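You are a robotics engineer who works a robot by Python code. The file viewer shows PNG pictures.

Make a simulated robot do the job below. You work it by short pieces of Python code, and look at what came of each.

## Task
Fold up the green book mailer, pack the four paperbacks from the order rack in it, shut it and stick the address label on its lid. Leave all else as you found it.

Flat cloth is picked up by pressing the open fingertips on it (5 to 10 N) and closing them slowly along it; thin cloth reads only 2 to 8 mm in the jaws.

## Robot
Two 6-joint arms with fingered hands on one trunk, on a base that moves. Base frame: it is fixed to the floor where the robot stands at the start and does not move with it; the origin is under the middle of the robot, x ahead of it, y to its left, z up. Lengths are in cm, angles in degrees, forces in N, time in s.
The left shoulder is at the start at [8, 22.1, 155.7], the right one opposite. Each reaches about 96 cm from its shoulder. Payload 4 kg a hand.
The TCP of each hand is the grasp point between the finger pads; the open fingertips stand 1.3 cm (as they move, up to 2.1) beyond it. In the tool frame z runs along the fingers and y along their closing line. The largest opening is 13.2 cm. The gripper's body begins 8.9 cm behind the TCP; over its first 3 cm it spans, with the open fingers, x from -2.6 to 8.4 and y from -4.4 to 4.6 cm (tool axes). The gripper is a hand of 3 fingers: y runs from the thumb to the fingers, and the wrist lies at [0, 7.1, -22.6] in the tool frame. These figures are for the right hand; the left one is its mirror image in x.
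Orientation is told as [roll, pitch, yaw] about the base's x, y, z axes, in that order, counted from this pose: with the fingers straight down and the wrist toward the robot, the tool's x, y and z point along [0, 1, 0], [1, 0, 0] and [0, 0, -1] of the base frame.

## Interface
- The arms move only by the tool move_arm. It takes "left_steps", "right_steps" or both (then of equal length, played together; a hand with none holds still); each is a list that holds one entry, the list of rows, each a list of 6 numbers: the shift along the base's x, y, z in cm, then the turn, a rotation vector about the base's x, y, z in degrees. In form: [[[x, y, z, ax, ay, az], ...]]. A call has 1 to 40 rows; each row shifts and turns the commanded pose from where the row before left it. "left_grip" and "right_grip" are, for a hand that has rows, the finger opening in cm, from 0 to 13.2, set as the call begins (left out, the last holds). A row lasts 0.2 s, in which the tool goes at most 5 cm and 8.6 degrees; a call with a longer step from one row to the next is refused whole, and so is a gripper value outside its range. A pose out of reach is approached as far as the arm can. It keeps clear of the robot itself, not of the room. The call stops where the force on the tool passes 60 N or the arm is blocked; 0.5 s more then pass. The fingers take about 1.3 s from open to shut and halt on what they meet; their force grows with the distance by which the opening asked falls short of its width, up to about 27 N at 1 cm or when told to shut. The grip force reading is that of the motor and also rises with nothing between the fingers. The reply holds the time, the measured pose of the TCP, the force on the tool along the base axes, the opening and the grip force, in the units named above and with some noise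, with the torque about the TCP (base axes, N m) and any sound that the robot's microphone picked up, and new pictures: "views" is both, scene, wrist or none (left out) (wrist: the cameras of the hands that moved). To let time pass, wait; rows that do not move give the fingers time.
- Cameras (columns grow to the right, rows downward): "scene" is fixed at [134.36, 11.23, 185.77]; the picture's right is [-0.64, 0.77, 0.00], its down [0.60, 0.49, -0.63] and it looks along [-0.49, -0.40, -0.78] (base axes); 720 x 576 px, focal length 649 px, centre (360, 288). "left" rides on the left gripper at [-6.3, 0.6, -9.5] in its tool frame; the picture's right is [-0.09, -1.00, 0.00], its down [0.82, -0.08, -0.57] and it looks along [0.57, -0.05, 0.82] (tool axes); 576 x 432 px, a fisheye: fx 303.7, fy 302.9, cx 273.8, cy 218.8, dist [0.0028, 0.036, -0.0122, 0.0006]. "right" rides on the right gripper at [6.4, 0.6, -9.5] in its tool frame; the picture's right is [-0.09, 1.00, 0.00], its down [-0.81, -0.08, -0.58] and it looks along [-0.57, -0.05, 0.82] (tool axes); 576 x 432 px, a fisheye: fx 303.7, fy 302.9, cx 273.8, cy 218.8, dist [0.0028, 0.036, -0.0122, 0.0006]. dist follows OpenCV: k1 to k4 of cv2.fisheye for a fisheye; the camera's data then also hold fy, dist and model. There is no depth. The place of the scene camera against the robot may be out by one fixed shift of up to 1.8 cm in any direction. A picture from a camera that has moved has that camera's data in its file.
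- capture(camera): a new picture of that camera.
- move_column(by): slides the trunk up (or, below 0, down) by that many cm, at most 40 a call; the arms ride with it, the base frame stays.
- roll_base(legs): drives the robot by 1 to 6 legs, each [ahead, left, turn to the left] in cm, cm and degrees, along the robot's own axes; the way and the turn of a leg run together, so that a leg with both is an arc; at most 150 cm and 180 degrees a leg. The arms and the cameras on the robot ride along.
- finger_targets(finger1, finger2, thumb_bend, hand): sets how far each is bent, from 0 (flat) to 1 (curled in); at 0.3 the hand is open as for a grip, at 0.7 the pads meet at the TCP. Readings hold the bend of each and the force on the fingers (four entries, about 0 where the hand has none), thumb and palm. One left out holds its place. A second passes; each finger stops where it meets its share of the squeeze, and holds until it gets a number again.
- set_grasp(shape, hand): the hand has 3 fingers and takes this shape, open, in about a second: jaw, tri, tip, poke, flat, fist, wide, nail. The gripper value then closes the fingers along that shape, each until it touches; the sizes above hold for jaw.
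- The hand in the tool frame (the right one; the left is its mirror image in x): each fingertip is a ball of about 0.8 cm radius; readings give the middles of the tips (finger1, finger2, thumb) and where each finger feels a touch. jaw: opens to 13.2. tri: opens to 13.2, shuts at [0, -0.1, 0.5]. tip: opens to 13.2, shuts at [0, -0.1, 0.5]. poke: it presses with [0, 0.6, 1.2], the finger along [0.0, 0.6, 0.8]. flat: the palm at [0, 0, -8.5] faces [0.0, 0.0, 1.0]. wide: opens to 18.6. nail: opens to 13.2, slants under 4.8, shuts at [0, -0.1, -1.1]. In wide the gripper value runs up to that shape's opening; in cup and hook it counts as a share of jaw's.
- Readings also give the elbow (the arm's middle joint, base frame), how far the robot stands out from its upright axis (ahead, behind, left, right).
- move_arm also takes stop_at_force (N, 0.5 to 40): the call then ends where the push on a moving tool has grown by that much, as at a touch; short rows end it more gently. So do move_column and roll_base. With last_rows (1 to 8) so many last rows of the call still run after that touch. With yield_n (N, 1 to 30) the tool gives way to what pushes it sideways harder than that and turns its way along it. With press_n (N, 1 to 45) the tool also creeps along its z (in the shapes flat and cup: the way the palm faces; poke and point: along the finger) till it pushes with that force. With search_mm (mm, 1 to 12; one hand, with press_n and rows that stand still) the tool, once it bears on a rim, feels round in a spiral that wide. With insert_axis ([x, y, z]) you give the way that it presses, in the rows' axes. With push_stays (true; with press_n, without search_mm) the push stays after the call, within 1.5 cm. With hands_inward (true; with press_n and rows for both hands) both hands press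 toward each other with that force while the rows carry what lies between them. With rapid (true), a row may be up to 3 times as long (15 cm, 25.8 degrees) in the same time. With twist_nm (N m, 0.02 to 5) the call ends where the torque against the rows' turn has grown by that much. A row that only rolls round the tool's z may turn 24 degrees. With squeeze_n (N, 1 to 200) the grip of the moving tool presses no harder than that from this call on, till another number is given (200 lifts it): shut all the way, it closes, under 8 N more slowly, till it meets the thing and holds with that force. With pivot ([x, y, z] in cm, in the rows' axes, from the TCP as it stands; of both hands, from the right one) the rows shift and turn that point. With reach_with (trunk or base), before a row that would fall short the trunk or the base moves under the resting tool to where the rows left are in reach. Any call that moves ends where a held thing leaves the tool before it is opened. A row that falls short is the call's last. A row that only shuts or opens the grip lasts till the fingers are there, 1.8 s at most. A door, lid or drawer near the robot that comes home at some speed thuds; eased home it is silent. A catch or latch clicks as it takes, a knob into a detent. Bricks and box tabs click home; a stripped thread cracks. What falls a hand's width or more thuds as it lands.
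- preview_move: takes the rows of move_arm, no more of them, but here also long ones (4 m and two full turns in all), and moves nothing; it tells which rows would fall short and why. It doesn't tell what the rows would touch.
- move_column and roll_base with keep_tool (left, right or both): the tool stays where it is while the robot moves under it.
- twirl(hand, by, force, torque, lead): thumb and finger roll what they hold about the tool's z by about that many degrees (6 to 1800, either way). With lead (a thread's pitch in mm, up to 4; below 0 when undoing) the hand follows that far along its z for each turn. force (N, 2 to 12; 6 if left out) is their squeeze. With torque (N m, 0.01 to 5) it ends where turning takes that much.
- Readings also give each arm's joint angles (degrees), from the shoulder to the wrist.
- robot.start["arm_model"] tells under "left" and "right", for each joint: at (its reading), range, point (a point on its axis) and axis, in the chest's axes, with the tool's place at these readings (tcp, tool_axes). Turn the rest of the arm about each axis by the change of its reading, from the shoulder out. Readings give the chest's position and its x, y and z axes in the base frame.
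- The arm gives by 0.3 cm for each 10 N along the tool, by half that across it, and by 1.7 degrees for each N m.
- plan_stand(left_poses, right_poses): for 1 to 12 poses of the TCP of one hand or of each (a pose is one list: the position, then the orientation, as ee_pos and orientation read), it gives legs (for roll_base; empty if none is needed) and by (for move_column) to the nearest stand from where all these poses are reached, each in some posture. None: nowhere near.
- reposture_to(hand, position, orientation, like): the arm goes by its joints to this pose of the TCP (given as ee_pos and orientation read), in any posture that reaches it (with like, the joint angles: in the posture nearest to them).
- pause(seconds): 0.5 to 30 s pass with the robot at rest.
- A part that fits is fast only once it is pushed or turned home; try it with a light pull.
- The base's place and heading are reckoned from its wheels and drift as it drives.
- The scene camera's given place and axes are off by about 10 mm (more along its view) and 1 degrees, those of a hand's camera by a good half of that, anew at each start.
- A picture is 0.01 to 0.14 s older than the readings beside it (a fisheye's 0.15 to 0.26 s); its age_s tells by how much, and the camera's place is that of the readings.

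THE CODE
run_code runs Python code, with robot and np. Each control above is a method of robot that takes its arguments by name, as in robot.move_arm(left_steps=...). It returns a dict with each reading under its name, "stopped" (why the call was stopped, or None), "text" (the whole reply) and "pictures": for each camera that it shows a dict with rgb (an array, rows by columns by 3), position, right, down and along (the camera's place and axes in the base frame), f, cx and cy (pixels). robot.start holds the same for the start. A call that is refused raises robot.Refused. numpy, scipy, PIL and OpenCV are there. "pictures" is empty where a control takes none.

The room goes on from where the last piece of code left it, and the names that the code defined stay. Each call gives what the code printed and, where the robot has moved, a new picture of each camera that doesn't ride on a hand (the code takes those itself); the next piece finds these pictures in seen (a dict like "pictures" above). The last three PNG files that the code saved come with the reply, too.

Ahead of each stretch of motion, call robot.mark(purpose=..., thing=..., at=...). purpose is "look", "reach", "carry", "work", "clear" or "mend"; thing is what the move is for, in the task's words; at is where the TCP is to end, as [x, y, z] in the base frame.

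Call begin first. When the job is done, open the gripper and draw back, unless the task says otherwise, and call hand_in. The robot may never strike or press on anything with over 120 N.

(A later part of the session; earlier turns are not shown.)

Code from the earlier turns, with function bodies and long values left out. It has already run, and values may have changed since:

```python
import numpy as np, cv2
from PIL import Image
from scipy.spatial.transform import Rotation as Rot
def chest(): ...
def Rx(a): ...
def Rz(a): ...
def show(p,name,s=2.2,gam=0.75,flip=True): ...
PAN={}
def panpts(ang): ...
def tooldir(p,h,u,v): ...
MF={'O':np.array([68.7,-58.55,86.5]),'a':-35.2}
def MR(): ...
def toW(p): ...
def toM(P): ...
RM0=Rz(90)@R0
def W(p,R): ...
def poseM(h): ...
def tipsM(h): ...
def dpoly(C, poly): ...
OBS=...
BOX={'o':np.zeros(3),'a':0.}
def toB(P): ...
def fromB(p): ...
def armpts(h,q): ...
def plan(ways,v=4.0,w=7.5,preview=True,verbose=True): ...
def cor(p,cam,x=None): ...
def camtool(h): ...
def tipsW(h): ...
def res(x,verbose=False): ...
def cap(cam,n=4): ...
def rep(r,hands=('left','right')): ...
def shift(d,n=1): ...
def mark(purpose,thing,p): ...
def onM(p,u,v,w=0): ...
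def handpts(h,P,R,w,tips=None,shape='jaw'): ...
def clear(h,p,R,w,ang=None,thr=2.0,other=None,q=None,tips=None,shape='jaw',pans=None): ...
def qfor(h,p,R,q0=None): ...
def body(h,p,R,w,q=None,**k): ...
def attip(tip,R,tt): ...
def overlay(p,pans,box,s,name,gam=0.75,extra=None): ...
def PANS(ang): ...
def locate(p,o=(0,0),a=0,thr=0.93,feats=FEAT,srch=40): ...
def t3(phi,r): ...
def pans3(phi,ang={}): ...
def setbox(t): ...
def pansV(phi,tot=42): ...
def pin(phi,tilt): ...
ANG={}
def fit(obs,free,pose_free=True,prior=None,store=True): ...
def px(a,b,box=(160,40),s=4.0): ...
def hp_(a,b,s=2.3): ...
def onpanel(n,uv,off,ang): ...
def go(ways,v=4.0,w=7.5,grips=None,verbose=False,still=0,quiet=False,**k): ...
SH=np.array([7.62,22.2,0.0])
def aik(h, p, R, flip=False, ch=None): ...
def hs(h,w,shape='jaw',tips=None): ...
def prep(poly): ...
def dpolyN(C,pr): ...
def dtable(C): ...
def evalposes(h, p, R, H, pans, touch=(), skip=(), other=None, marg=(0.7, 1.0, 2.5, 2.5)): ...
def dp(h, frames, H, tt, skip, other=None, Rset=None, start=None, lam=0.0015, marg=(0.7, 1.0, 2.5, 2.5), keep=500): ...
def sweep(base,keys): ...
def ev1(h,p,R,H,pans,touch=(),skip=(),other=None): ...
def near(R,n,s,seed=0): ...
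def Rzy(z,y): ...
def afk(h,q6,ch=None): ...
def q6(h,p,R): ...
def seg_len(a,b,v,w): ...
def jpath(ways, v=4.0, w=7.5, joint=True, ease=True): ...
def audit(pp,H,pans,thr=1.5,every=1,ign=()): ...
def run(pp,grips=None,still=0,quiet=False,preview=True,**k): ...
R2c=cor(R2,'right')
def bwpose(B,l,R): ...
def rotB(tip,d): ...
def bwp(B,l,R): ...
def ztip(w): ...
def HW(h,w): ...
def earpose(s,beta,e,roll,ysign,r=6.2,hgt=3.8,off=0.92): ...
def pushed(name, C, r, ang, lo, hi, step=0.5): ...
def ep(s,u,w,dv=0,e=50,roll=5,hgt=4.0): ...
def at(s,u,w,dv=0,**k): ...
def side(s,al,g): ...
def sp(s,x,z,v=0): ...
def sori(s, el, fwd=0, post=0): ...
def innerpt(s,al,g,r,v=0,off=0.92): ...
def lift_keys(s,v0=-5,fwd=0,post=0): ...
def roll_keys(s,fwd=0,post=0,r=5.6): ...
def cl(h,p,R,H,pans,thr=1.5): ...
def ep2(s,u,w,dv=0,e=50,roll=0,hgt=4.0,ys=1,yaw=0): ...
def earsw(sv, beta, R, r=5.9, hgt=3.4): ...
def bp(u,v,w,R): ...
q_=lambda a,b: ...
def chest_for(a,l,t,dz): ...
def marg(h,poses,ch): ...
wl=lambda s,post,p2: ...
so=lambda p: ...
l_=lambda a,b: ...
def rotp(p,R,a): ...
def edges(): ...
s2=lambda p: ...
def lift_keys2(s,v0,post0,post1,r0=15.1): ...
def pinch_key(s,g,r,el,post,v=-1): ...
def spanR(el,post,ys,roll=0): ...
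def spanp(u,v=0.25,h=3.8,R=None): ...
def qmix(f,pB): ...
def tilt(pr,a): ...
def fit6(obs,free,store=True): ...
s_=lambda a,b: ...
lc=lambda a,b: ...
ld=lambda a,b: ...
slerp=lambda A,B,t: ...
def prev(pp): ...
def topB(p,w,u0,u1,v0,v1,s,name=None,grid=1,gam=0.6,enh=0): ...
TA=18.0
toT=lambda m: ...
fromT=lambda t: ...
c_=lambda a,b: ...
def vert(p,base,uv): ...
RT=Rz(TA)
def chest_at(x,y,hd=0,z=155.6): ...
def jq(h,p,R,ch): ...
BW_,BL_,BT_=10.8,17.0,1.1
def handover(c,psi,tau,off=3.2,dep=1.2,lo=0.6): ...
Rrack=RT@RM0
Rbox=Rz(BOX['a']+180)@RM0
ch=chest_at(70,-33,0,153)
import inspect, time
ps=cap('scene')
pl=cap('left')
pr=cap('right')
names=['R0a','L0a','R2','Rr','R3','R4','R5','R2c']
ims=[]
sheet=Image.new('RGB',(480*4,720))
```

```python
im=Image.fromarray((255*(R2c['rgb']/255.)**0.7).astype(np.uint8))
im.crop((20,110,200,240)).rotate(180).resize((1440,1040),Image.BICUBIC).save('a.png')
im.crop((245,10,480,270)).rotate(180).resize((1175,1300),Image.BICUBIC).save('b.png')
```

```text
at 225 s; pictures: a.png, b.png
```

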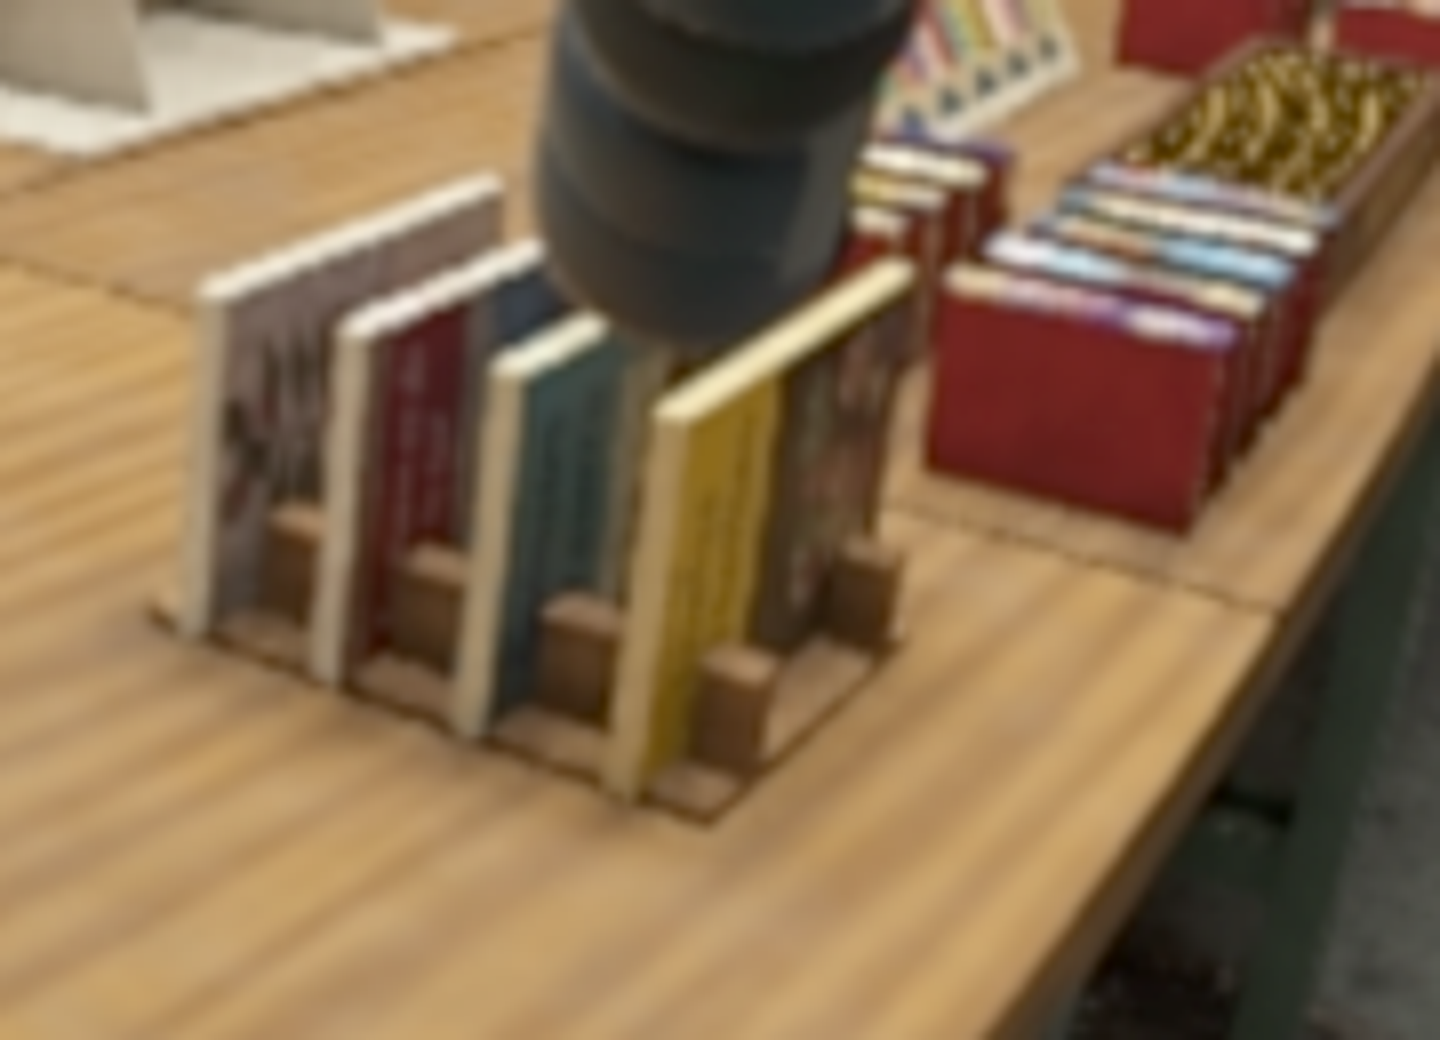

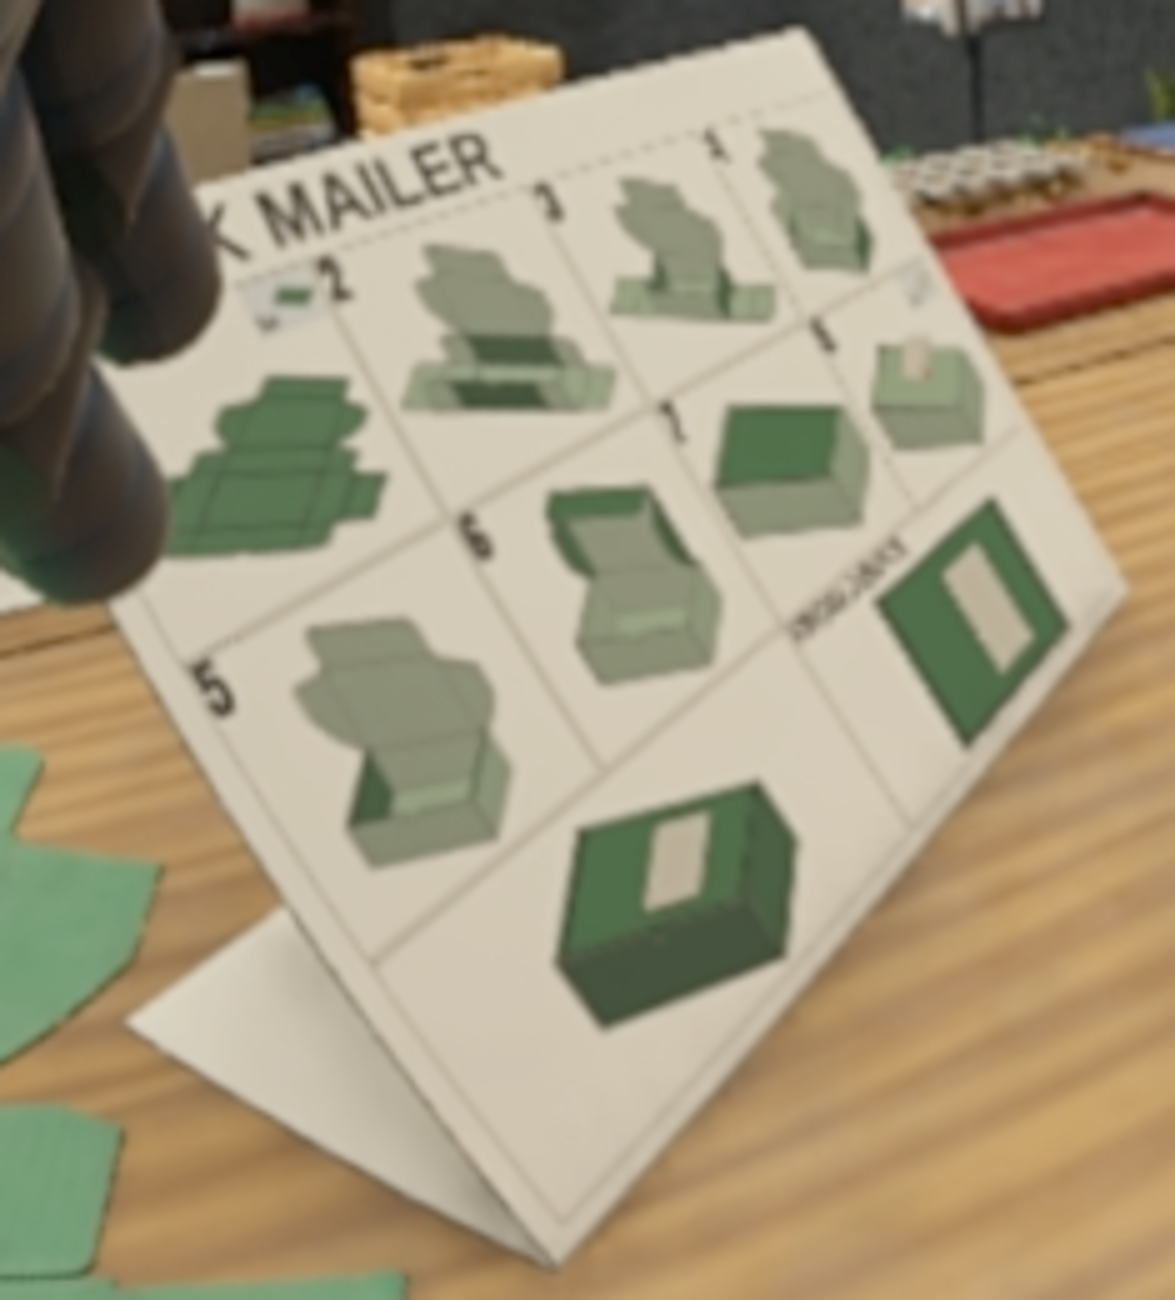

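```python
LO=np.array([-107,-66,2,-164,-115,-172.]);HI=np.array([107,124,147,164,115,172.])
BY=[12.2,17.3,22.3,27.1];BX0=120.7;BTOP=11.3
def bookrack(i,up=0):  # book frame: e1 long axis, e2 up, e3 front cover normal
    return fromT((BX0+BL_/2,BY[i],BTOP-BW_/2+up)),RT@np.c_[[1,0,0],[0,0,1],[0,-1,0]].astype(float)
def rgrip(lam,s,a=3.6,dep=1.3):  # right hand in the book frame; s=+1: fingers on the front cover
    z=np.array([np.sin(np.radians(lam)),-np.cos(np.radians(lam)),0]);return np.array([-a,BW_/2-dep,0.])-0.5*z,Rzy(z,(0,0,s))
def comp(B,G): return B[0]+B[1]@G[0],B[1]@G[1]
def inv(G): return -G[1].T@G[0],G[1].T
Rbx=Rz(BOX['a'])@Rzy((0,0,-1),(0,-1,0))
def jqv(h,ps,ch):
    p=np.array([x[0] for x in ps]);R=np.array([x[1] for x in ps]);q,ok,E,Wr=aik(h,p,R,ch=ch);sh=toM(ch[0]+ch[1]@(SH*np.array([1,1 if h=='left' else -1,1])))
    return q,np.linalg.norm(Wr-sh,axis=1),E,Wr
for z in (155.6,145):
  for x in (66,70,74,78):
    ch=chest_at(x,-31,0,z)
    q,d,E,Wr=jqv('left',[(fromB((0,0,h)),Rbx) for h in (1,14)],ch)
    print('z',z,'x',x,'L',q.round().astype(int).tolist(),d.round())
    for s in (1,-1):
      for lam in (0,20,35):
        q,d,E,Wr=jqv('right',[comp(bookrack(i,u),rgrip(lam,s)) for i,u in ((0,0),(3,0),(3,8))],ch)
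        print('     s',s,'lam',lam,q.round().astype(int).tolist(),d.round())
```

```text
z 155.6 x 66 L [[35, 10, 70, 40, -72, 97], [35, 8, 95, 38, -89, 111]] [63. 54.]
     s 1 lam 0 [[53, 14, 81, 33, -71, 123], [41, 33, 52, 30, -56, 129], [41, 32, 67, 27, -69, 136]] [59. 68. 64.]
     s 1 lam 20 [[46, 4, 91, 20, -55, 121], [34, 23, 65, 12, -45, 133], [34, 23, 79, 10, -59, 137]] [56. 65. 60.]
     s 1 lam 35 [[40, -1, 92, 7, -41, 123], [29, 19, 67, -7, -35, 142], [29, 18, 81, -5, -49, 139]] [55. 64. 59.]
     s -1 lam 0 [[41, 32, 54, -28, -115, -46], [33, 54, 16, -21, -104, -32], [33, 60, 16, -22, -110, -34]] [67. 78. 74.]
     s -1 lam 20 [[35, 22, 66, -39, -111, -34], [27, 52, 16, -32, -99, -16], [27, 51, 30, -34, -110, -23]] [64. 75. 71.]
     s -1 lam 35 [[30, 18, 68, -47, -107, -22], [23, 49, 16, -41, -97, -3], [23, 45, 37, -44, -109, -14]] [64. 74. 70.]
z 155.6 x 70 L [[39, 14, 65, 41, -73, 93], [39, 12, 90, 39, -91, 107]] [65. 56.]
     s 1 lam 0 [[50, 9, 88, 31, -71, 127], [38, 27, 61, 28, -58, 134], [38, 27, 75, 25, -70, 141]] [57. 66. 62.]
     s 1 lam 20 [[42, 0, 96, 17, -55, 126], [30, 19, 71, 8, -47, 139], [30, 20, 84, 7, -60, 141]] [54. 63. 58.]
     s 1 lam 35 [[35, -5, 96, 1, -40, 131], [25, 16, 71, -12, -37, 148], [25, 15, 85, -9, -50, 145]] [54. 63. 58.]
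     s -1 lam 0 [[38, 26, 62, -27, -119, -45], [30, 53, 16, -20, -105, -29], [30, 59, 16, -20, -110, -31]] [65. 76. 72.]
     s -1 lam 20 [[31, 18, 72, -38, -115, -32], [24, 51, 16, -31, -100, -13], [24, 44, 42, -34, -116, -24]] [62. 73. 70.]
     s -1 lam 35 [[25, 15, 73, -46, -111, -20], [19, 48, 16, -39, -99, 0], [19, 40, 45, -44, -114, -14]] [62. 73. 69.]
z 155.6 x 74 L [[43, 19, 57, 41, -74, 88], [43, 16, 84, 39, -92, 104]] [67. 58.]
     s 1 lam 0 [[46, 4, 93, 29, -70, 131], [34, 23, 68, 25, -59, 139], [34, 23, 81, 23, -71, 145]] [55. 64. 60.]
     s 1 lam 20 [[37, -4, 100, 13, -54, 132], [26, 16, 75, 4, -48, 145], [26, 17, 88, 3, -61, 146]] [52. 61. 57.]
     s 1 lam 35 [[30, -8, 100, -6, -41, 140], [20, 13, 75, -17, -39, 155], [20, 13, 89, -14, -52, 150]] [52. 62. 57.]
     s -1 lam 0 [[35, 22, 69, -26, -123, -43], [27, 53, 16, -18, -105, -26], [27, 49, 36, -20, -120, -32]] [63. 74. 71.]
     s -1 lam 20 [[27, 15, 77, -37, -119, -30], [20, 50, 16, -29, -101, -10], [20, 40, 50, -33, -121, -23]] [61. 72. 68.]
     s -1 lam 35 [[21, 12, 77, -45, -115, -18], [16, 48, 16, -37, -100, 3], [16, 37, 51, -43, -118, -13]] [61. 72. 68.]
z 155.6 x 78 L [[46, 25, 48, 42, -73, 84], [46, 20, 77, 40, -92, 100]] [69. 61.]
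     s 1 lam 0 [[42, 0, 98, 27, -69, 135], [30, 19, 73, 22, -59, 144], [30, 20, 86, 20, -71, 149]] [53. 62. 58.]
     s 1 lam 20 [[32, -7, 103, 8, -53, 139], [22, 13, 79, 0, -49, 151], [22, 14, 92, 0, -62, 151]] [50. 60. 55.]
     s 1 lam 35 [[23, -11, 102, -13, -42, 150], [16, 11, 78, -22, -41, 162], [16, 11, 91, -18, -54, 155]] [51. 61. 56.]
     s -1 lam 0 [[31, 18, 75, -24, -126, -39], [24, 52, 16, -16, -105, -23], [24, 44, 46, -19, -126, -30]] [62. 73. 69.]
     s -1 lam 20 [[22, 12, 81, -35, -122, -26], [17, 43, 32, -28, -109, -10], [17, 37, 55, -32, -125, -20]] [60. 71. 67.]
     s -1 lam 35 [[16, 10, 79, -43, -119, -14], [12, 42, 27, -36, -107, 2], [12, 35, 54, -42, -122, -11]] [60. 71. 67.]
z 145 x 66 L [[35, 8, 91, 38, -86, 109], [35, 12, 108, 39, -102, 122]] [56. 49.]
     s 1 lam 0 [[53, 16, 96, 31, -86, 132], [41, 32, 71, 26, -72, 138], [41, 35, 80, 25, -83, 143]] [54. 63. 60.]
     s 1 lam 20 [[46, 6, 106, 17, -72, 127], [34, 24, 82, 9, -63, 137], [34, 27, 91, 9, -74, 139]] [49. 59. 56.]
     s 1 lam 35 [[40, 0, 109, 5, -58, 126], [29, 18, 85, -5, -53, 139], [29, 21, 94, -4, -65, 138]] [48. 58. 54.]
     s -1 lam 0 [[41, 31, 73, -34, -131, -57], [33, 61, 16, -22, -111, -35], [33, 60, 33, -25, -125, -42]] [62. 73. 71.]
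     s -1 lam 20 [[35, 23, 84, -45, -124, -48], [27, 49, 39, -36, -115, -27], [27, 48, 53, -41, -126, -37]] [59. 70. 67.]
     s -1 lam 35 [[30, 17, 87, -53, -119, -37], [23, 43, 45, -45, -113, -19], [23, 42, 59, -51, -123, -30]] [57. 69. 66.]
z 145 x 70 L [[39, 11, 86, 39, -88, 105], [39, 15, 103, 40, -104, 118]] [58. 51.]
     s 1 lam 0 [[50, 11, 102, 29, -86, 136], [38, 28, 78, 24, -74, 142], [38, 31, 86, 23, -84, 147]] [51. 61. 58.]
     s 1 lam 20 [[42, 2, 111, 14, -72, 132], [30, 20, 87, 6, -64, 142], [30, 24, 95, 6, -76, 143]] [47. 57. 54.]
     s 1 lam 35 [[35, -4, 113, 1, -58, 132], [25, 16, 89, -9, -54, 144], [25, 19, 98, -8, -67, 142]] [46. 56. 53.]
     s -1 lam 0 [[38, 27, 80, -34, -134, -56], [30, 55, 28, -21, -118, -34], [30, 53, 47, -26, -132, -42]] [60. 71. 69.]
     s -1 lam 20 [[31, 19, 89, -45, -128, -46], [24, 44, 48, -35, -120, -27], [24, 44, 60, -41, -130, -37]] [57. 69. 66.]
     s -1 lam 35 [[25, 15, 91, -53, -123, -36], [19, 39, 51, -45, -118, -18], [19, 40, 64, -52, -127, -30]] [56. 68. 65.]
z 145 x 74 L [[43, 16, 80, 39, -89, 101], [43, 19, 97, 41, -104, 114]] [60. 53.]
     s 1 lam 0 [[46, 7, 108, 28, -85, 139], [34, 24, 84, 22, -74, 146], [34, 28, 92, 21, -85, 151]] [48. 58. 55.]
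     s 1 lam 20 [[37, -1, 115, 11, -71, 136], [26, 17, 91, 3, -65, 146], [26, 21, 100, 3, -77, 147]] [45. 56. 52.]
     s 1 lam 35 [[30, -7, 116, -4, -58, 138], [20, 13, 92, -13, -56, 149], [20, 17, 102, -12, -68, 146]] [44. 55. 51.]
     s -1 lam 0 [[35, 23, 85, -33, -138, -54], [27, 48, 43, -21, -125, -34], [27, 48, 55, -26, -137, -41]] [58. 70. 67.]
     s -1 lam 20 [[27, 16, 93, -45, -132, -44], [20, 40, 55, -35, -125, -26], [20, 41, 66, -41, -134, -36]] [55. 67. 64.]
     s -1 lam 35 [[21, 12, 94, -53, -127, -33], [16, 37, 56, -45, -122, -17], [16, 37, 68, -52, -131, -29]] [55. 67. 64.]
z 145 x 78 L [[46, 20, 73, 40, -89, 97], [46, 23, 91, 41, -105, 111]] [62. 56.]
     s 1 lam 0 [[42, 3, 113, 25, -84, 143], [30, 21, 89, 20, -75, 150], [30, 25, 97, 19, -86, 154]] [46. 57. 53.]
     s 1 lam 20 [[32, -5, 119, 7, -71, 141], [22, 15, 95, 0, -66, 151], [22, 19, 103, 0, -78, 151]] [43. 54. 51.]
     s 1 lam 35 [[23, -10, 119, -10, -59, 145], [16, 11, 95, -17, -58, 154], [16, 15, 104, -15, -70, 150]] [43. 54. 50.]
     s -1 lam 0 [[31, 20, 90, -32, -141, -50], [24, 43, 51, -20, -130, -32], [24, 45, 62, -25, -142, -39]] [56. 68. 65.]
     s -1 lam 20 [[22, 14, 96, -44, -136, -40], [17, 37, 60, -34, -128, -24], [17, 39, 70, -41, -138, -34]] [54. 66. 63.]
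     s -1 lam 35 [[16, 10, 96, -53, -131, -30], [12, 35, 60, -44, -126, -15], [12, 36, 71, -52, -134, -27]] [54. 66. 63.]
at 225 s; pictures: none, as the robot has not moved
```

```python
from scipy.optimize import minimize
def lgrip(face,sy,b=0.6,zc=0.3):  # left hand in the book frame; face=+1: comes from the front cover
    z=np.array([0,0,-face*1.]);return np.array([b,0,0.])-zc*z,Rzy(z,(0,sy,0))
def bodyS(h,p,R,H,ch):
    q,ok,E,Wr=aik(h,np.array(p)[None],R[None],ch=ch);ts=np.linspace(0,0.85,7)[:,None];sh=toM(ch[0]+ch[1]@(SH*np.array([1,1 if h=='left' else -1,1])))
    return q[0],np.linalg.norm(Wr[0]-sh),np.r_[p+H[0]@R.T,E*(1-ts)+Wr*ts],np.r_[H[1],np.full(7,4.8)],E[0]
HLo=HW('left',13.2);HRp=HW('right',1.1)
print(np.c_[HW('left',10.8)[0],HW('left',10.8)[1]][[0,4,8,11,24,28,32,35]])
ch=chest_at(64,-31,0)
CARD=prep(OBS['card'])
def ho_cost(x,face,sy,lam,verbose=False):
    B=(fromT(x[:3]),RT@Rot.from_rotvec(np.radians(x[3:6])).as_matrix()@RT.T@bookrack(0)[1])
    G=rgrip(lam,1);pr_=comp(B,G);pl_=comp(B,lgrip(face,sy))
    qr,dr,Cr,rr,Er=bodyS('right',*pr_,HRp,ch);ql,dl,Cl,rl,El=bodyS('left',*pl_,HLo,ch)
    wq=np.array([1,1,0.7,0.5,0.5,0.35])
    c=np.linalg.norm((qr-QR0[lam])*wq)+np.linalg.norm((ql-QL0)*wq)
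    for q,d in ((qr,dr),(ql,dl)):
        c+=3*np.maximum(0,np.maximum(LO+12-q,q-HI+12)).sum()+3*max(0,d-68)+2*max(0,q[4]+20)+2*max(0,-15-q[1])
    dh=(np.linalg.norm(Cr[:,None]-Cl[None],axis=2)-rr[:,None]-rl[None]).min()
    C=np.r_[Cr,Cl];r=np.r_[rr,rl];dt=(dtable(C)-r).min();dc=(dpolyN(C,CARD)-r).min()
    bc=np.array([B[0]+B[1]@np.array([a*8.7,b*5.4,0]) for a in(-1,1) for b in(-1,1)]);dt=min(dt,dtable(bc).min());dc=min(dc,dpolyN(bc,CARD).min())
    c+=20*max(0,1.0-dh)+5*max(0,6-dt)+5*max(0,8-dc)
    if verbose: print(f'face {face} sy {sy} lam {lam} cost {c:.0f} x',x.round(0),'qr',qr.round(),round(dr),'ql',ql.round(),round(dl),'dh %.1f dt %.1f dc %.1f'%(dh,dt,dc),'e1',(RT.T@B[1][:,0]).round(2),'e2',(RT.T@B[1][:,1]).round(2))
    return c
QL0=jqv('left',[(fromB((0,0,14)),Rbx)],ch)[0][0]
QR0={lam:jqv('right',[comp(bookrack(1,8),rgrip(lam,1))],ch)[0][0] for lam in(20,30,40)}
rng=np.random.default_rng(0)
t0=time.time()
for lam in (30,):
  for face in(1,-1):
    for sy in(1,-1):
        X=[np.r_[rng.uniform([50,0,15],[80,20,40]),Rot.random(random_state=rng).as_rotvec(degrees=True)] for _ in range(500)]
        X.sort(key=lambda x:ho_cost(x,face,sy,lam))
        best=min((minimize(ho_cost,x,args=(face,sy,lam),method='Nelder-Mead',options=dict(maxfev=700,initial_simplex=np.r_[[x],x+np.diag([4,4,4,15,15,15])])) for x in X[:3]),key=lambda r:r.fun)
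        ho_cost(best.x,face,sy,lam,True)
print(time.time()-t0,QL0,QR0)
```

```text
[[-1.2   2.9  -9.    1.1 ]
 [-1.2   5.06 -4.77  1.1 ]
 [-1.2   5.92 -1.58  0.9 ]
 [-1.2   6.2   0.6   0.8 ]
 [ 0.   -2.9  -9.    1.1 ]
 [ 0.   -5.36 -4.94  1.1 ]
 [ 0.   -5.89 -1.68  0.9 ]
 [ 0.   -6.25  0.5   0.8 ]]
face 1 sy 1 lam 30 cost 135 x [  31.   28.   22.  -26. -151.  119.] qr [-60.  19.  66. -51. -54.  39.] 64 ql [ 26.   9. 100.  39. -68. 160.] 52 dh 0.8 dt 17.6 dc 22.3 e1 [-0.94  0.07 -0.35] e2 [ 0.02 -0.97 -0.23]
face 1 sy -1 lam 30 cost 133 x [ 56.  12.  17. -29.  69. -81.] qr [-13.   3. 101.  20. -98. -86.] 52 ql [   4.   -7.  106.   67. -103.   73.] 49 dh 2.0 dt 11.7 dc 8.0 e1 [-0.25 -0.91 -0.33] e2 [ 0.85 -0.37  0.38]
face -1 sy 1 lam 30 cost 132 x [ 59.  12.  14. -13.  45. 111.] qr [ -13.    6.   97.   67. -101.  101.] 53 ql [   3.   -8.   99.   33. -103.  -49.] 52 dh 1.9 dt 6.0 dc 8.0 e1 [-0.49  0.74 -0.47] e2 [0.18 0.61 0.77]
face -1 sy -1 lam 30 cost 93 x [54. 15. 22.  5. 69. 83.] qr [-11.   3. 101.  82. -79. 120.] 52 ql [ 13.   3.  96.  77. -92. 134.] 54 dh 2.8 dt 14.7 dc 8.3 e1 [-0.3   0.77 -0.56] e2 [0.65 0.6  0.47]
37.52930402755737 [ 32.97   6.16  96.71  37.36 -87.99 113.18] {20: array([ 43.15,  12.94,  93.12,  15.94, -65.09, 128.22]), 30: array([ 39.67,   8.87,  95.62,   7.96, -56.82, 127.81]), 40: array([ 36.18,   5.38,  96.12,  -1.37, -47.61, 129.16])}
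at 225 s; pictures: none, as the robot has not moved
```

```python
for n in PAN:
    if n in('lid','wR','wL','tuck','T'): print(n,PAN[n][:3],np.round(PAN[n][3],2).tolist())
print(list(PAN))
pp_=panpts({**ANG,'B':90,'lid':0});print({k:pp_[k].round(2).tolist() for k in pp_ if k in('lid','B','F','IR','PR','SR')})
HG=np.array([0,7.9,8.1]);LW=11.3
def lidax(al):
    a=np.radians(al);return np.array([0,-np.cos(a),np.sin(a)]),np.array([0,-np.sin(a),-np.cos(a)])
def wingpose(sg,al,ph,s=12.2,d=4.8,e=40,pre=0):   # box frame
    a,n=lidax(al);u=np.array([sg*1.,0,0]);f=np.radians(ph);g=np.radians(ph+pre);e=np.radians(e)
    P=HG+LW*u+s*a+d*(np.cos(f)*u+np.sin(f)*n);m=np.cos(g)*u+np.sin(g)*n;o=np.sin(g)*u-np.cos(g)*n
    R=Rzy(-np.cos(e)*m-np.sin(e)*a,o);return P-0.5*R[:,2],R
def inT(bx,by,ba,pose_): return fromT((bx,by,0))+RT@Rz(ba)@pose_[0],RT@Rz(ba)@pose_[1]
for D,z in ((46,155.6),(46,158.5),(51,155.6),(42,155.6),(46,148)):
    ch=chest_at(22,14-D,0,z);print('D',D,'z',z)
    seq=[(90,0,40,0),(90,0,40,15),(90,0,40,25),(90,45,40,10),(90,92,40,0),(65,92,40,0),(42,92,45,0)]
    q,d,E,Wr=jqv('right',[inT(22,14,0,wingpose(1,al,ph,e=e,pre=pre)) for al,ph,e,pre in seq],ch)
    for s_,a,b,w,el in zip(seq,q,d,Wr,E): print('   ',s_,a.round().astype(int),round(b),'wr',toT(w).round(),'el',toT(el).round())
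```

```text
lid ('B', (0, 16), (1, 0)) [[-11.3, 16.0], [11.3, 16.0], [11.3, 31.7], [-11.3, 31.7]]
wR ('lid', (11.3, 0), (0, -1)) [[11.3, 16.3], [12.2, 16.5], [14.3, 17.6], [16.2, 19.6], [18.4, 22.9], [18.4, 28.6], [11.3, 31.1]]
wL ('lid', (-11.3, 0), (0, 1)) [[-11.3, 16.3], [-12.2, 16.5], [-14.3, 17.6], [-16.2, 19.6], [-18.4, 22.9], [-18.4, 28.6], [-11.3, 31.1]]
T ('lid', (0, 31.7), (1, 0)) [[-10.9, 31.7], [10.9, 31.7], [10.9, 37.4], [10.3, 38.6], [9.0, 39.15], [-9.0, 39.15], [-10.3, 38.6], [-10.9, 37.4]]
['base', 'F', 'B', 'eBR', 'eFR', 'SR', 'PR', 'IR', 'eBL', 'eFL', 'SL', 'PL', 'IL', 'lid', 'wR', 'wL', 'T']
{'F': [[-12.1, -8.0, 0.0], [12.1, -8.0, 0.0], [12.1, -8.42, 8.04], [1.0, -8.42, 8.04], [0.7, -8.38, 7.29], [0.0, -8.37, 7.04], [-0.7, -8.38, 7.29], [-1.0, -8.42, 8.04], [-12.1, -8.42, 8.04]], 'B': [[-12.1, 8.0, 0.0], [12.1, 8.0, 0.0], [12.1, 8.0, 8.0], [-12.1, 8.0, 8.0]], 'SR': [[12.3, -8.1, 0.0], [12.44, -8.1, 8.1], [12.44, 8.1, 8.1], [12.3, 8.1, 0.0]], 'PR': [[12.44, -7.8, 8.1], [11.74, -7.8, 8.11], [11.74, 7.8, 8.11], [12.44, 7.8, 8.1]], 'IR': [[11.74, -7.8, 8.11], [11.61, -7.55, 0.41], [11.61, 7.55, 0.41], [11.74, 7.8, 8.11]], 'lid': [[-11.3, 8.0, 8.0], [11.3, 8.0, 8.0], [11.3, 8.0, 23.7], [-11.3, 8.0, 23.7]]}
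D 46 z 155.6
    (90, 0, 40, 0) [  12   27   65   43 -140  -10] 64 wr [56. 29. 35.] el [48. -5. 38.]
    (90, 0, 40, 15) [  15   19   77   54 -134    7] 61 wr [57. 24. 35.] el [48. -9. 35.]
    (90, 0, 40, 25) [  16   14   84   59 -127   15] 58 wr [57. 21. 35.] el [ 48. -12.  34.]
    (90, 45, 40, 10) [  15   -7  109   62 -102   35] 48 wr [53.  8. 35.] el [ 44. -25.  32.]
    (90, 92, 40, 0) [-11 -22 121  39 -51  73] 42 wr [40. -1. 35.] el [ 46. -35.  33.]
    (65, 92, 40, 0) [-18 -33 107 100 -21  -4] 49 wr [ 40. -10.  23.] el [ 49. -40.  36.]
    (42, 92, 45, 0) [-23 -27  82 156 -42 -71] 59 wr [ 40. -14.  11.] el [ 50. -37.  34.]
D 46 z 158.5
    (90, 0, 40, 0) [  12   27   59   39 -136  -15] 66 wr [56. 29. 35.] el [49. -4. 41.]
    (90, 0, 40, 15) [  15   19   72   51 -131    1] 62 wr [57. 24. 35.] el [48. -9. 38.]
    (90, 0, 40, 25) [  16   14   80   56 -125   10] 60 wr [57. 21. 35.] el [ 48. -12.  37.]
    (90, 45, 40, 10) [  15   -7  104   61 -100   31] 50 wr [53.  8. 35.] el [ 44. -25.  35.]
    (90, 92, 40, 0) [-11 -22 116  42 -48  68] 44 wr [40. -1. 35.] el [ 46. -35.  36.]
    (65, 92, 40, 0) [-18 -31 101 110 -22 -15] 52 wr [ 40. -10.  23.] el [ 49. -39.  38.]
    (42, 92, 45, 0) [-23 -24  73 158 -46 -74] 62 wr [ 40. -14.  11.] el [ 49. -35.  37.]
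D 51 z 155.6
    (90, 0, 40, 0) [  11   37   48   39 -134  -16] 69 wr [56. 29. 35.] el [49. -4. 42.]
    (90, 0, 40, 15) [  13   28   64   52 -130    3] 65 wr [57. 24. 35.] el [49. -9. 38.]
    (90, 0, 40, 25) [  14   22   73   57 -124   13] 62 wr [57. 21. 35.] el [ 49. -12.  36.]
    (90, 45, 40, 10) [  13    0  101   62 -100   36] 52 wr [53.  8. 35.] el [ 45. -25.  32.]
    (90, 92, 40, 0) [ -9 -14 115  40 -54  72] 45 wr [40. -1. 35.] el [ 45. -35.  32.]
    (65, 92, 40, 0) [-13 -26 103  90 -25   5] 51 wr [ 40. -10.  23.] el [ 47. -42.  34.]
    (42, 92, 45, 0) [-16 -22  78 145 -42 -62] 60 wr [ 40. -14.  11.] el [ 47. -39.  33.]
D 42 z 155.6
    (90, 0, 40, 0) [  13   20   76   46 -144   -7] 61 wr [56. 29. 35.] el [48. -5. 35.]
    (90, 0, 40, 15) [  16   13   86   56 -136    9] 58 wr [57. 24. 35.] el [48. -9. 34.]
    (90, 0, 40, 25) [  17    8   92   60 -130   17] 55 wr [57. 21. 35.] el [ 47. -12.  33.]
    (90, 45, 40, 10) [  16  -13  114   62 -103   34] 45 wr [53.  8. 35.] el [ 43. -25.  32.]
    (90, 92, 40, 0) [-13 -28 125  39 -48  73] 40 wr [40. -1. 35.] el [ 47. -34.  35.]
    (65, 92, 40, 0) [-24 -38 109 115 -16 -19] 48 wr [ 40. -10.  23.] el [ 52. -39.  37.]
    (42, 92, 45, 0) [-34 -32  83 173 -42 -85] 59 wr [ 40. -14.  11.] el [ 53. -34.  35.]
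D 46 z 148
    (90, 0, 40, 0) [  12   27   77   57 -148    7] 61 wr [56. 29. 35.] el [49. -4. 30.]
    (90, 0, 40, 15) [  15   20   88   66 -140   22] 57 wr [57. 24. 35.] el [48. -8. 28.]
    (90, 0, 40, 25) [  16   15   95   68 -133   30] 54 wr [57. 21. 35.] el [ 48. -11.  27.]
    (90, 45, 40, 10) [  15   -5  119   65 -108   47] 43 wr [53.  8. 35.] el [ 44. -23.  24.]
    (90, 92, 40, 0) [-11 -20 133  34 -62  82] 36 wr [40. -1. 35.] el [ 46. -33.  25.]
    (65, 92, 40, 0) [-18 -36 122  71 -22  27] 42 wr [ 40. -10.  23.] el [ 50. -42.  29.]
    (42, 92, 45, 0) [-23 -34 100 149 -31 -62] 52 wr [ 40. -14.  11.] el [ 51. -41.  29.]
at 225 s; pictures: none, as the robot has not moved
```

```python
PN=PANS(ANG)
overlay(ps,PN,(230,90,470,250),6,'a.png')
overlay(pr,{k:PN[k] for k in('base','SR','PR','IR','F','B','IL')},(0,0,576,432),2,'r.png')
overlay(pl,{k:PN[k] for k in('base','SL','PL','IL','F','B','IR','lid','wL')},(0,0,576,432),2,'l.png')
for h in('left','right'): print(h,toB(poseM(h)[0]),[toB(t).round(2).tolist() for t in tipsM(h)])
```

```text
left [-14.16  -0.21   9.27] [[-11.77, -1.41, 9.04], [-11.79, 0.94, 9.0], [-16.33, -0.25, 8.55]]
right [12.84 -0.67  2.45] [[10.33, -1.87, 2.3], [10.46, 0.49, 2.41], [15.15, -0.71, 1.65]]
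at 225 s; pictures: a.png, r.png, l.png
```

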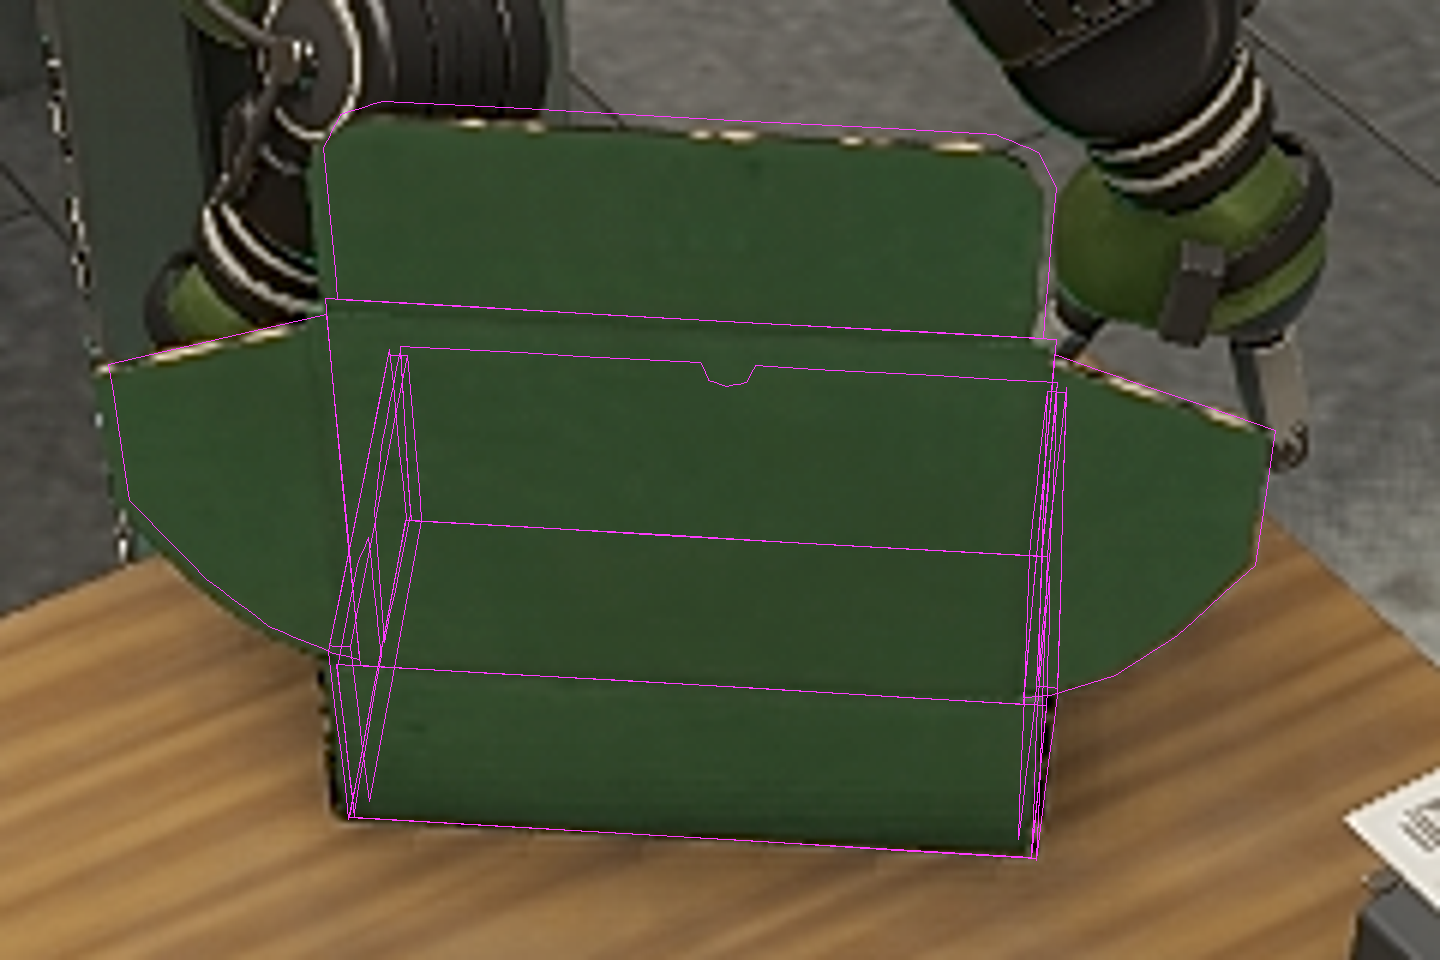

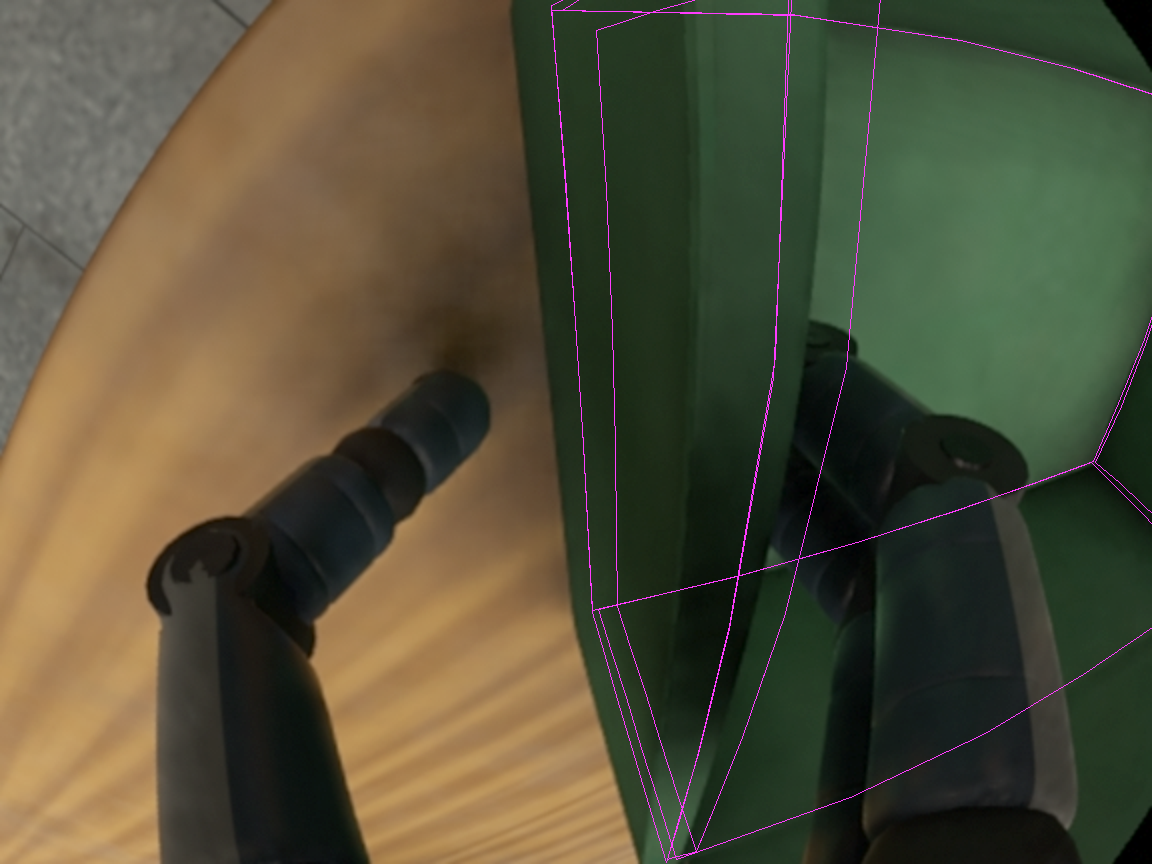

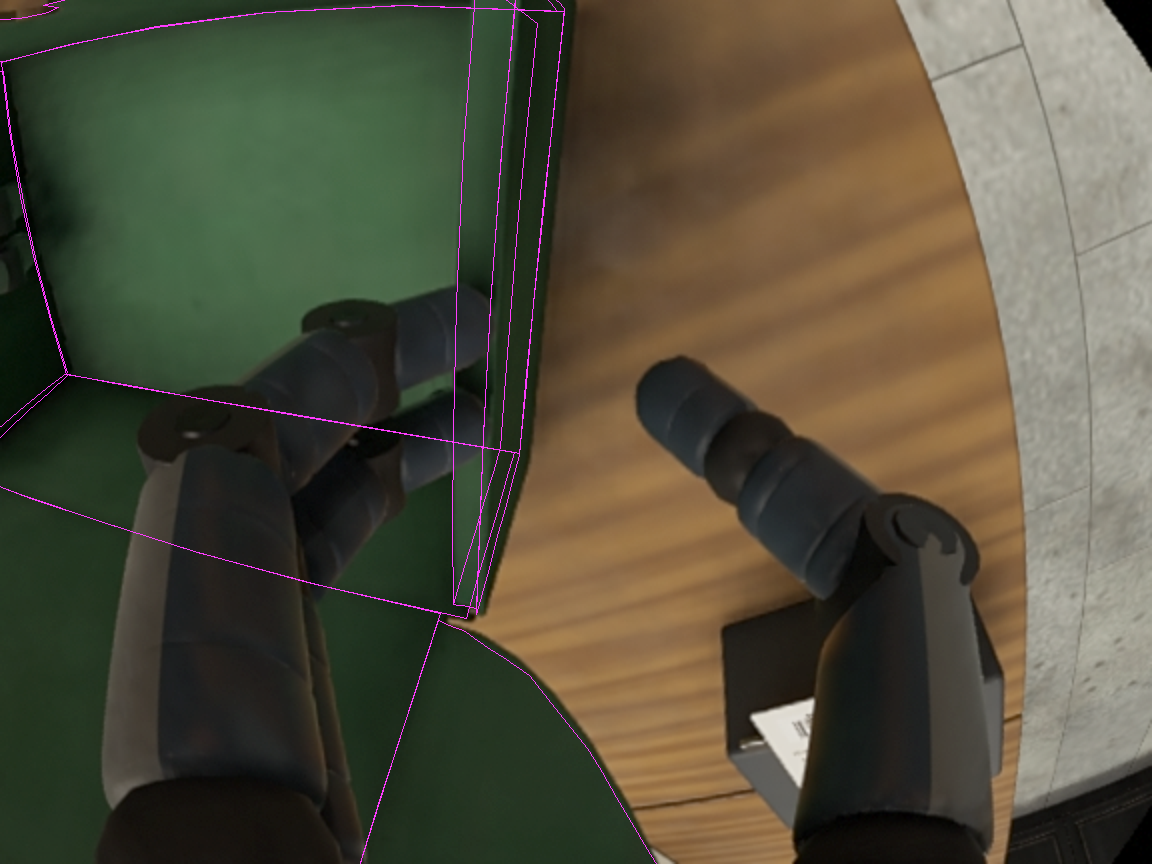

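```python
import copy
BOXN={'o':fromT((22,15,0.03)),'a':float(TA)}
def PANSb(B,ang): return {n:np.array([B['o']+Rz(B['a'])@x for x in pl]) for n,pl in panpts(ang).items()}
PNn=PANSb(BOXN,{**ANG,'lid':0});LIDP=[prep(PNn[k]) for k in('wR','lid','T')]
Rbx=Rz(BOXN['a'])@Rzy((0,0,-1),(0,-1,0))
ch=chest_at(64,-31,0)
QL0=jqv('left',[(fromT((22,15,14)),Rbx)],ch)[0][0];print(QL0,jqv('left',[(fromT((22,15,1)),Rbx)],ch)[:2])
def ho2(x,lam,verbose=False):
    c=ho_cost(x,-1,-1,lam,verbose)
    B=(fromT(x[:3]),RT@Rot.from_rotvec(np.radians(x[3:6])).as_matrix()@RT.T@bookrack(0)[1]);pl_=comp(B,lgrip(-1,-1))
    ql,dl,Cl,rl,El=bodyS('left',pl_[0]-6*pl_[1][:,2],pl_[1],HLo,ch)
    dd=min((dpolyN(Cl,k)-rl).min() for k in LIDP)
    if verbose: print('   lid clearance',round(dd,1))
    return c+5*max(0,7-dd)
HOX={}
for lam in(20,30,40):
    x=np.array([57,9,22,5,69,83.])
    for it in range(2): x=minimize(ho2,x,args=(lam,),method='Nelder-Mead',options=dict(maxfev=600,initial_simplex=np.r_[[x],x+np.diag([3,3,3,10,10,10])])).x
    ho2(x,lam,True);HOX[lam]=x
```

```text
[ 32.31  -1.41 105.43  21.46 -70.19 146.59] (array([[ 32.31,  -0.32,  82.42,  26.65, -50.11, 136.34]]), array([58.97]))
face -1 sy -1 lam 20 cost 99 x [57. 12. 24. -0. 76. 84.] qr [ -5.   9.  92.  92. -94. 128.] 56 ql [  8.  -2. 106.  71. -87. 147.] 49 dh 2.8 dt 16.4 dc 8.0 e1 [-0.39  0.68 -0.62] e2 [0.62 0.69 0.37]
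   lid clearance 8.2
face -1 sy -1 lam 30 cost 98 x [56. 12. 23. -4. 79. 84.] qr [ -6.   6.  95.  88. -90. 125.] 54 ql [  9.  -3. 105.  70. -86. 148.] 50 dh 2.8 dt 15.3 dc 8.1 e1 [-0.43  0.62 -0.65] e2 [0.58 0.74 0.33]
   lid clearance 7.0
face -1 sy -1 lam 40 cost 98 x [ 55.  10.  22. -11.  86.  82.] qr [ -8.   4.  97.  86. -85. 126.] 53 ql [ 11.  -5. 106.  67. -87. 155.] 49 dh 2.8 dt 14.3 dc 8.3 e1 [-0.48  0.5  -0.72] e2 [0.53 0.82 0.21]
   lid clearance 7.0
at 225 s; pictures: none, as the robot has not moved
```

```python
def rebase(pose_,chFrom,chTo):
    p,R=pose_;P=chTo[0]+chTo[1]@(chFrom[1].T@(toW(p)-chFrom[0]));return toM(P),MR().T@chTo[1]@chFrom[1].T@MR()@R
def hobook(x): return (fromT(x[:3]),RT@Rot.from_rotvec(np.radians(x[3:6])).as_matrix()@RT.T@bookrack(0)[1])
def back(pose_,d): return pose_[0]-d*pose_[1][:,2],pose_[1]
LAM=30;HB=hobook(HOX[LAM]);chB=chest_at(64,-31,0)
Lready=rebase(back(comp(HB,lgrip(-1,-1)),8),chB,chest())
pr_=comp(bookrack(0),rgrip(LAM,1));Rready=rebase((pr_[0]+RT@np.array([0,2.5,13]),pr_[1]),chB,chest())
print('Lready T',toT(Lready[0]),q6('left',*Lready).round(),'Rready T',toT(Rready[0]),q6('right',*Rready).round())
pL,RL=poseM('left');pR,RR=poseM('right')
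print(q6('left',pL,RL).round(),q6('right',pR,RR).round())
Rb=Rz(BOX['a'])
pp={'left':[(pL+Rb@np.array(d),RL) for d in((0,0,0.8),(0,-0.2,2.4),(0.3,-1.0,4.4),(0.8,-2.2,5.8))],'right':[(pR,RR)]*4}
mark('clear','mailer',pp['left'][-1][0])
r=run(pp,grips={'right':0},squeeze_n=12)
pl=cap('left');pr=cap('right');ps=cap('scene')
overlay(pl,{},(0,0,576,432),2,'l.png');overlay(pr,{},(0,0,576,432),2,'r.png')
```

```text
Lready T [11.48 14.84 27.97] [ 17.   4. 107.  72. -95. 154.] Rready T [83.07 -8.17 23.46] [ 42.   8. 106.   9. -66. 127.]
[-10.  15.  78. -31. -88. -99.] [ -22.    9.   76.  -22. -104.  -50.]
t 227.0 stopped: None
  left M [-24.    -3.99  15.05] F [0.03 1.36 0.2 ] w 2.7 gf 0.0 ff [0.0, 0.0, 0.0, 0.0, 0.0, 0.0] tips [[-22.42, -5.87, 14.79], [-21.44, -3.66, 14.81], [-26.06, -3.29, 14.34]]
  right M [  1.19 -11.18   2.45] F [-0.66 -0.1  -0.1 ] w 0.77 gf 11.8 ff [5.4, 5.2, 0.1, 0.1, 10.4, 0.0] tips [[-0.25, -11.89, 2.11], [0.59, -9.7, 2.18], [2.18, -11.47, 1.95]]
  > right_touch: [[1.12, 0.41, 0.34], [-1.17, 0.52, 0.38], [0.02, -0.54, 0.35]]
at 227 s; pictures: scene, l.png, r.png
```

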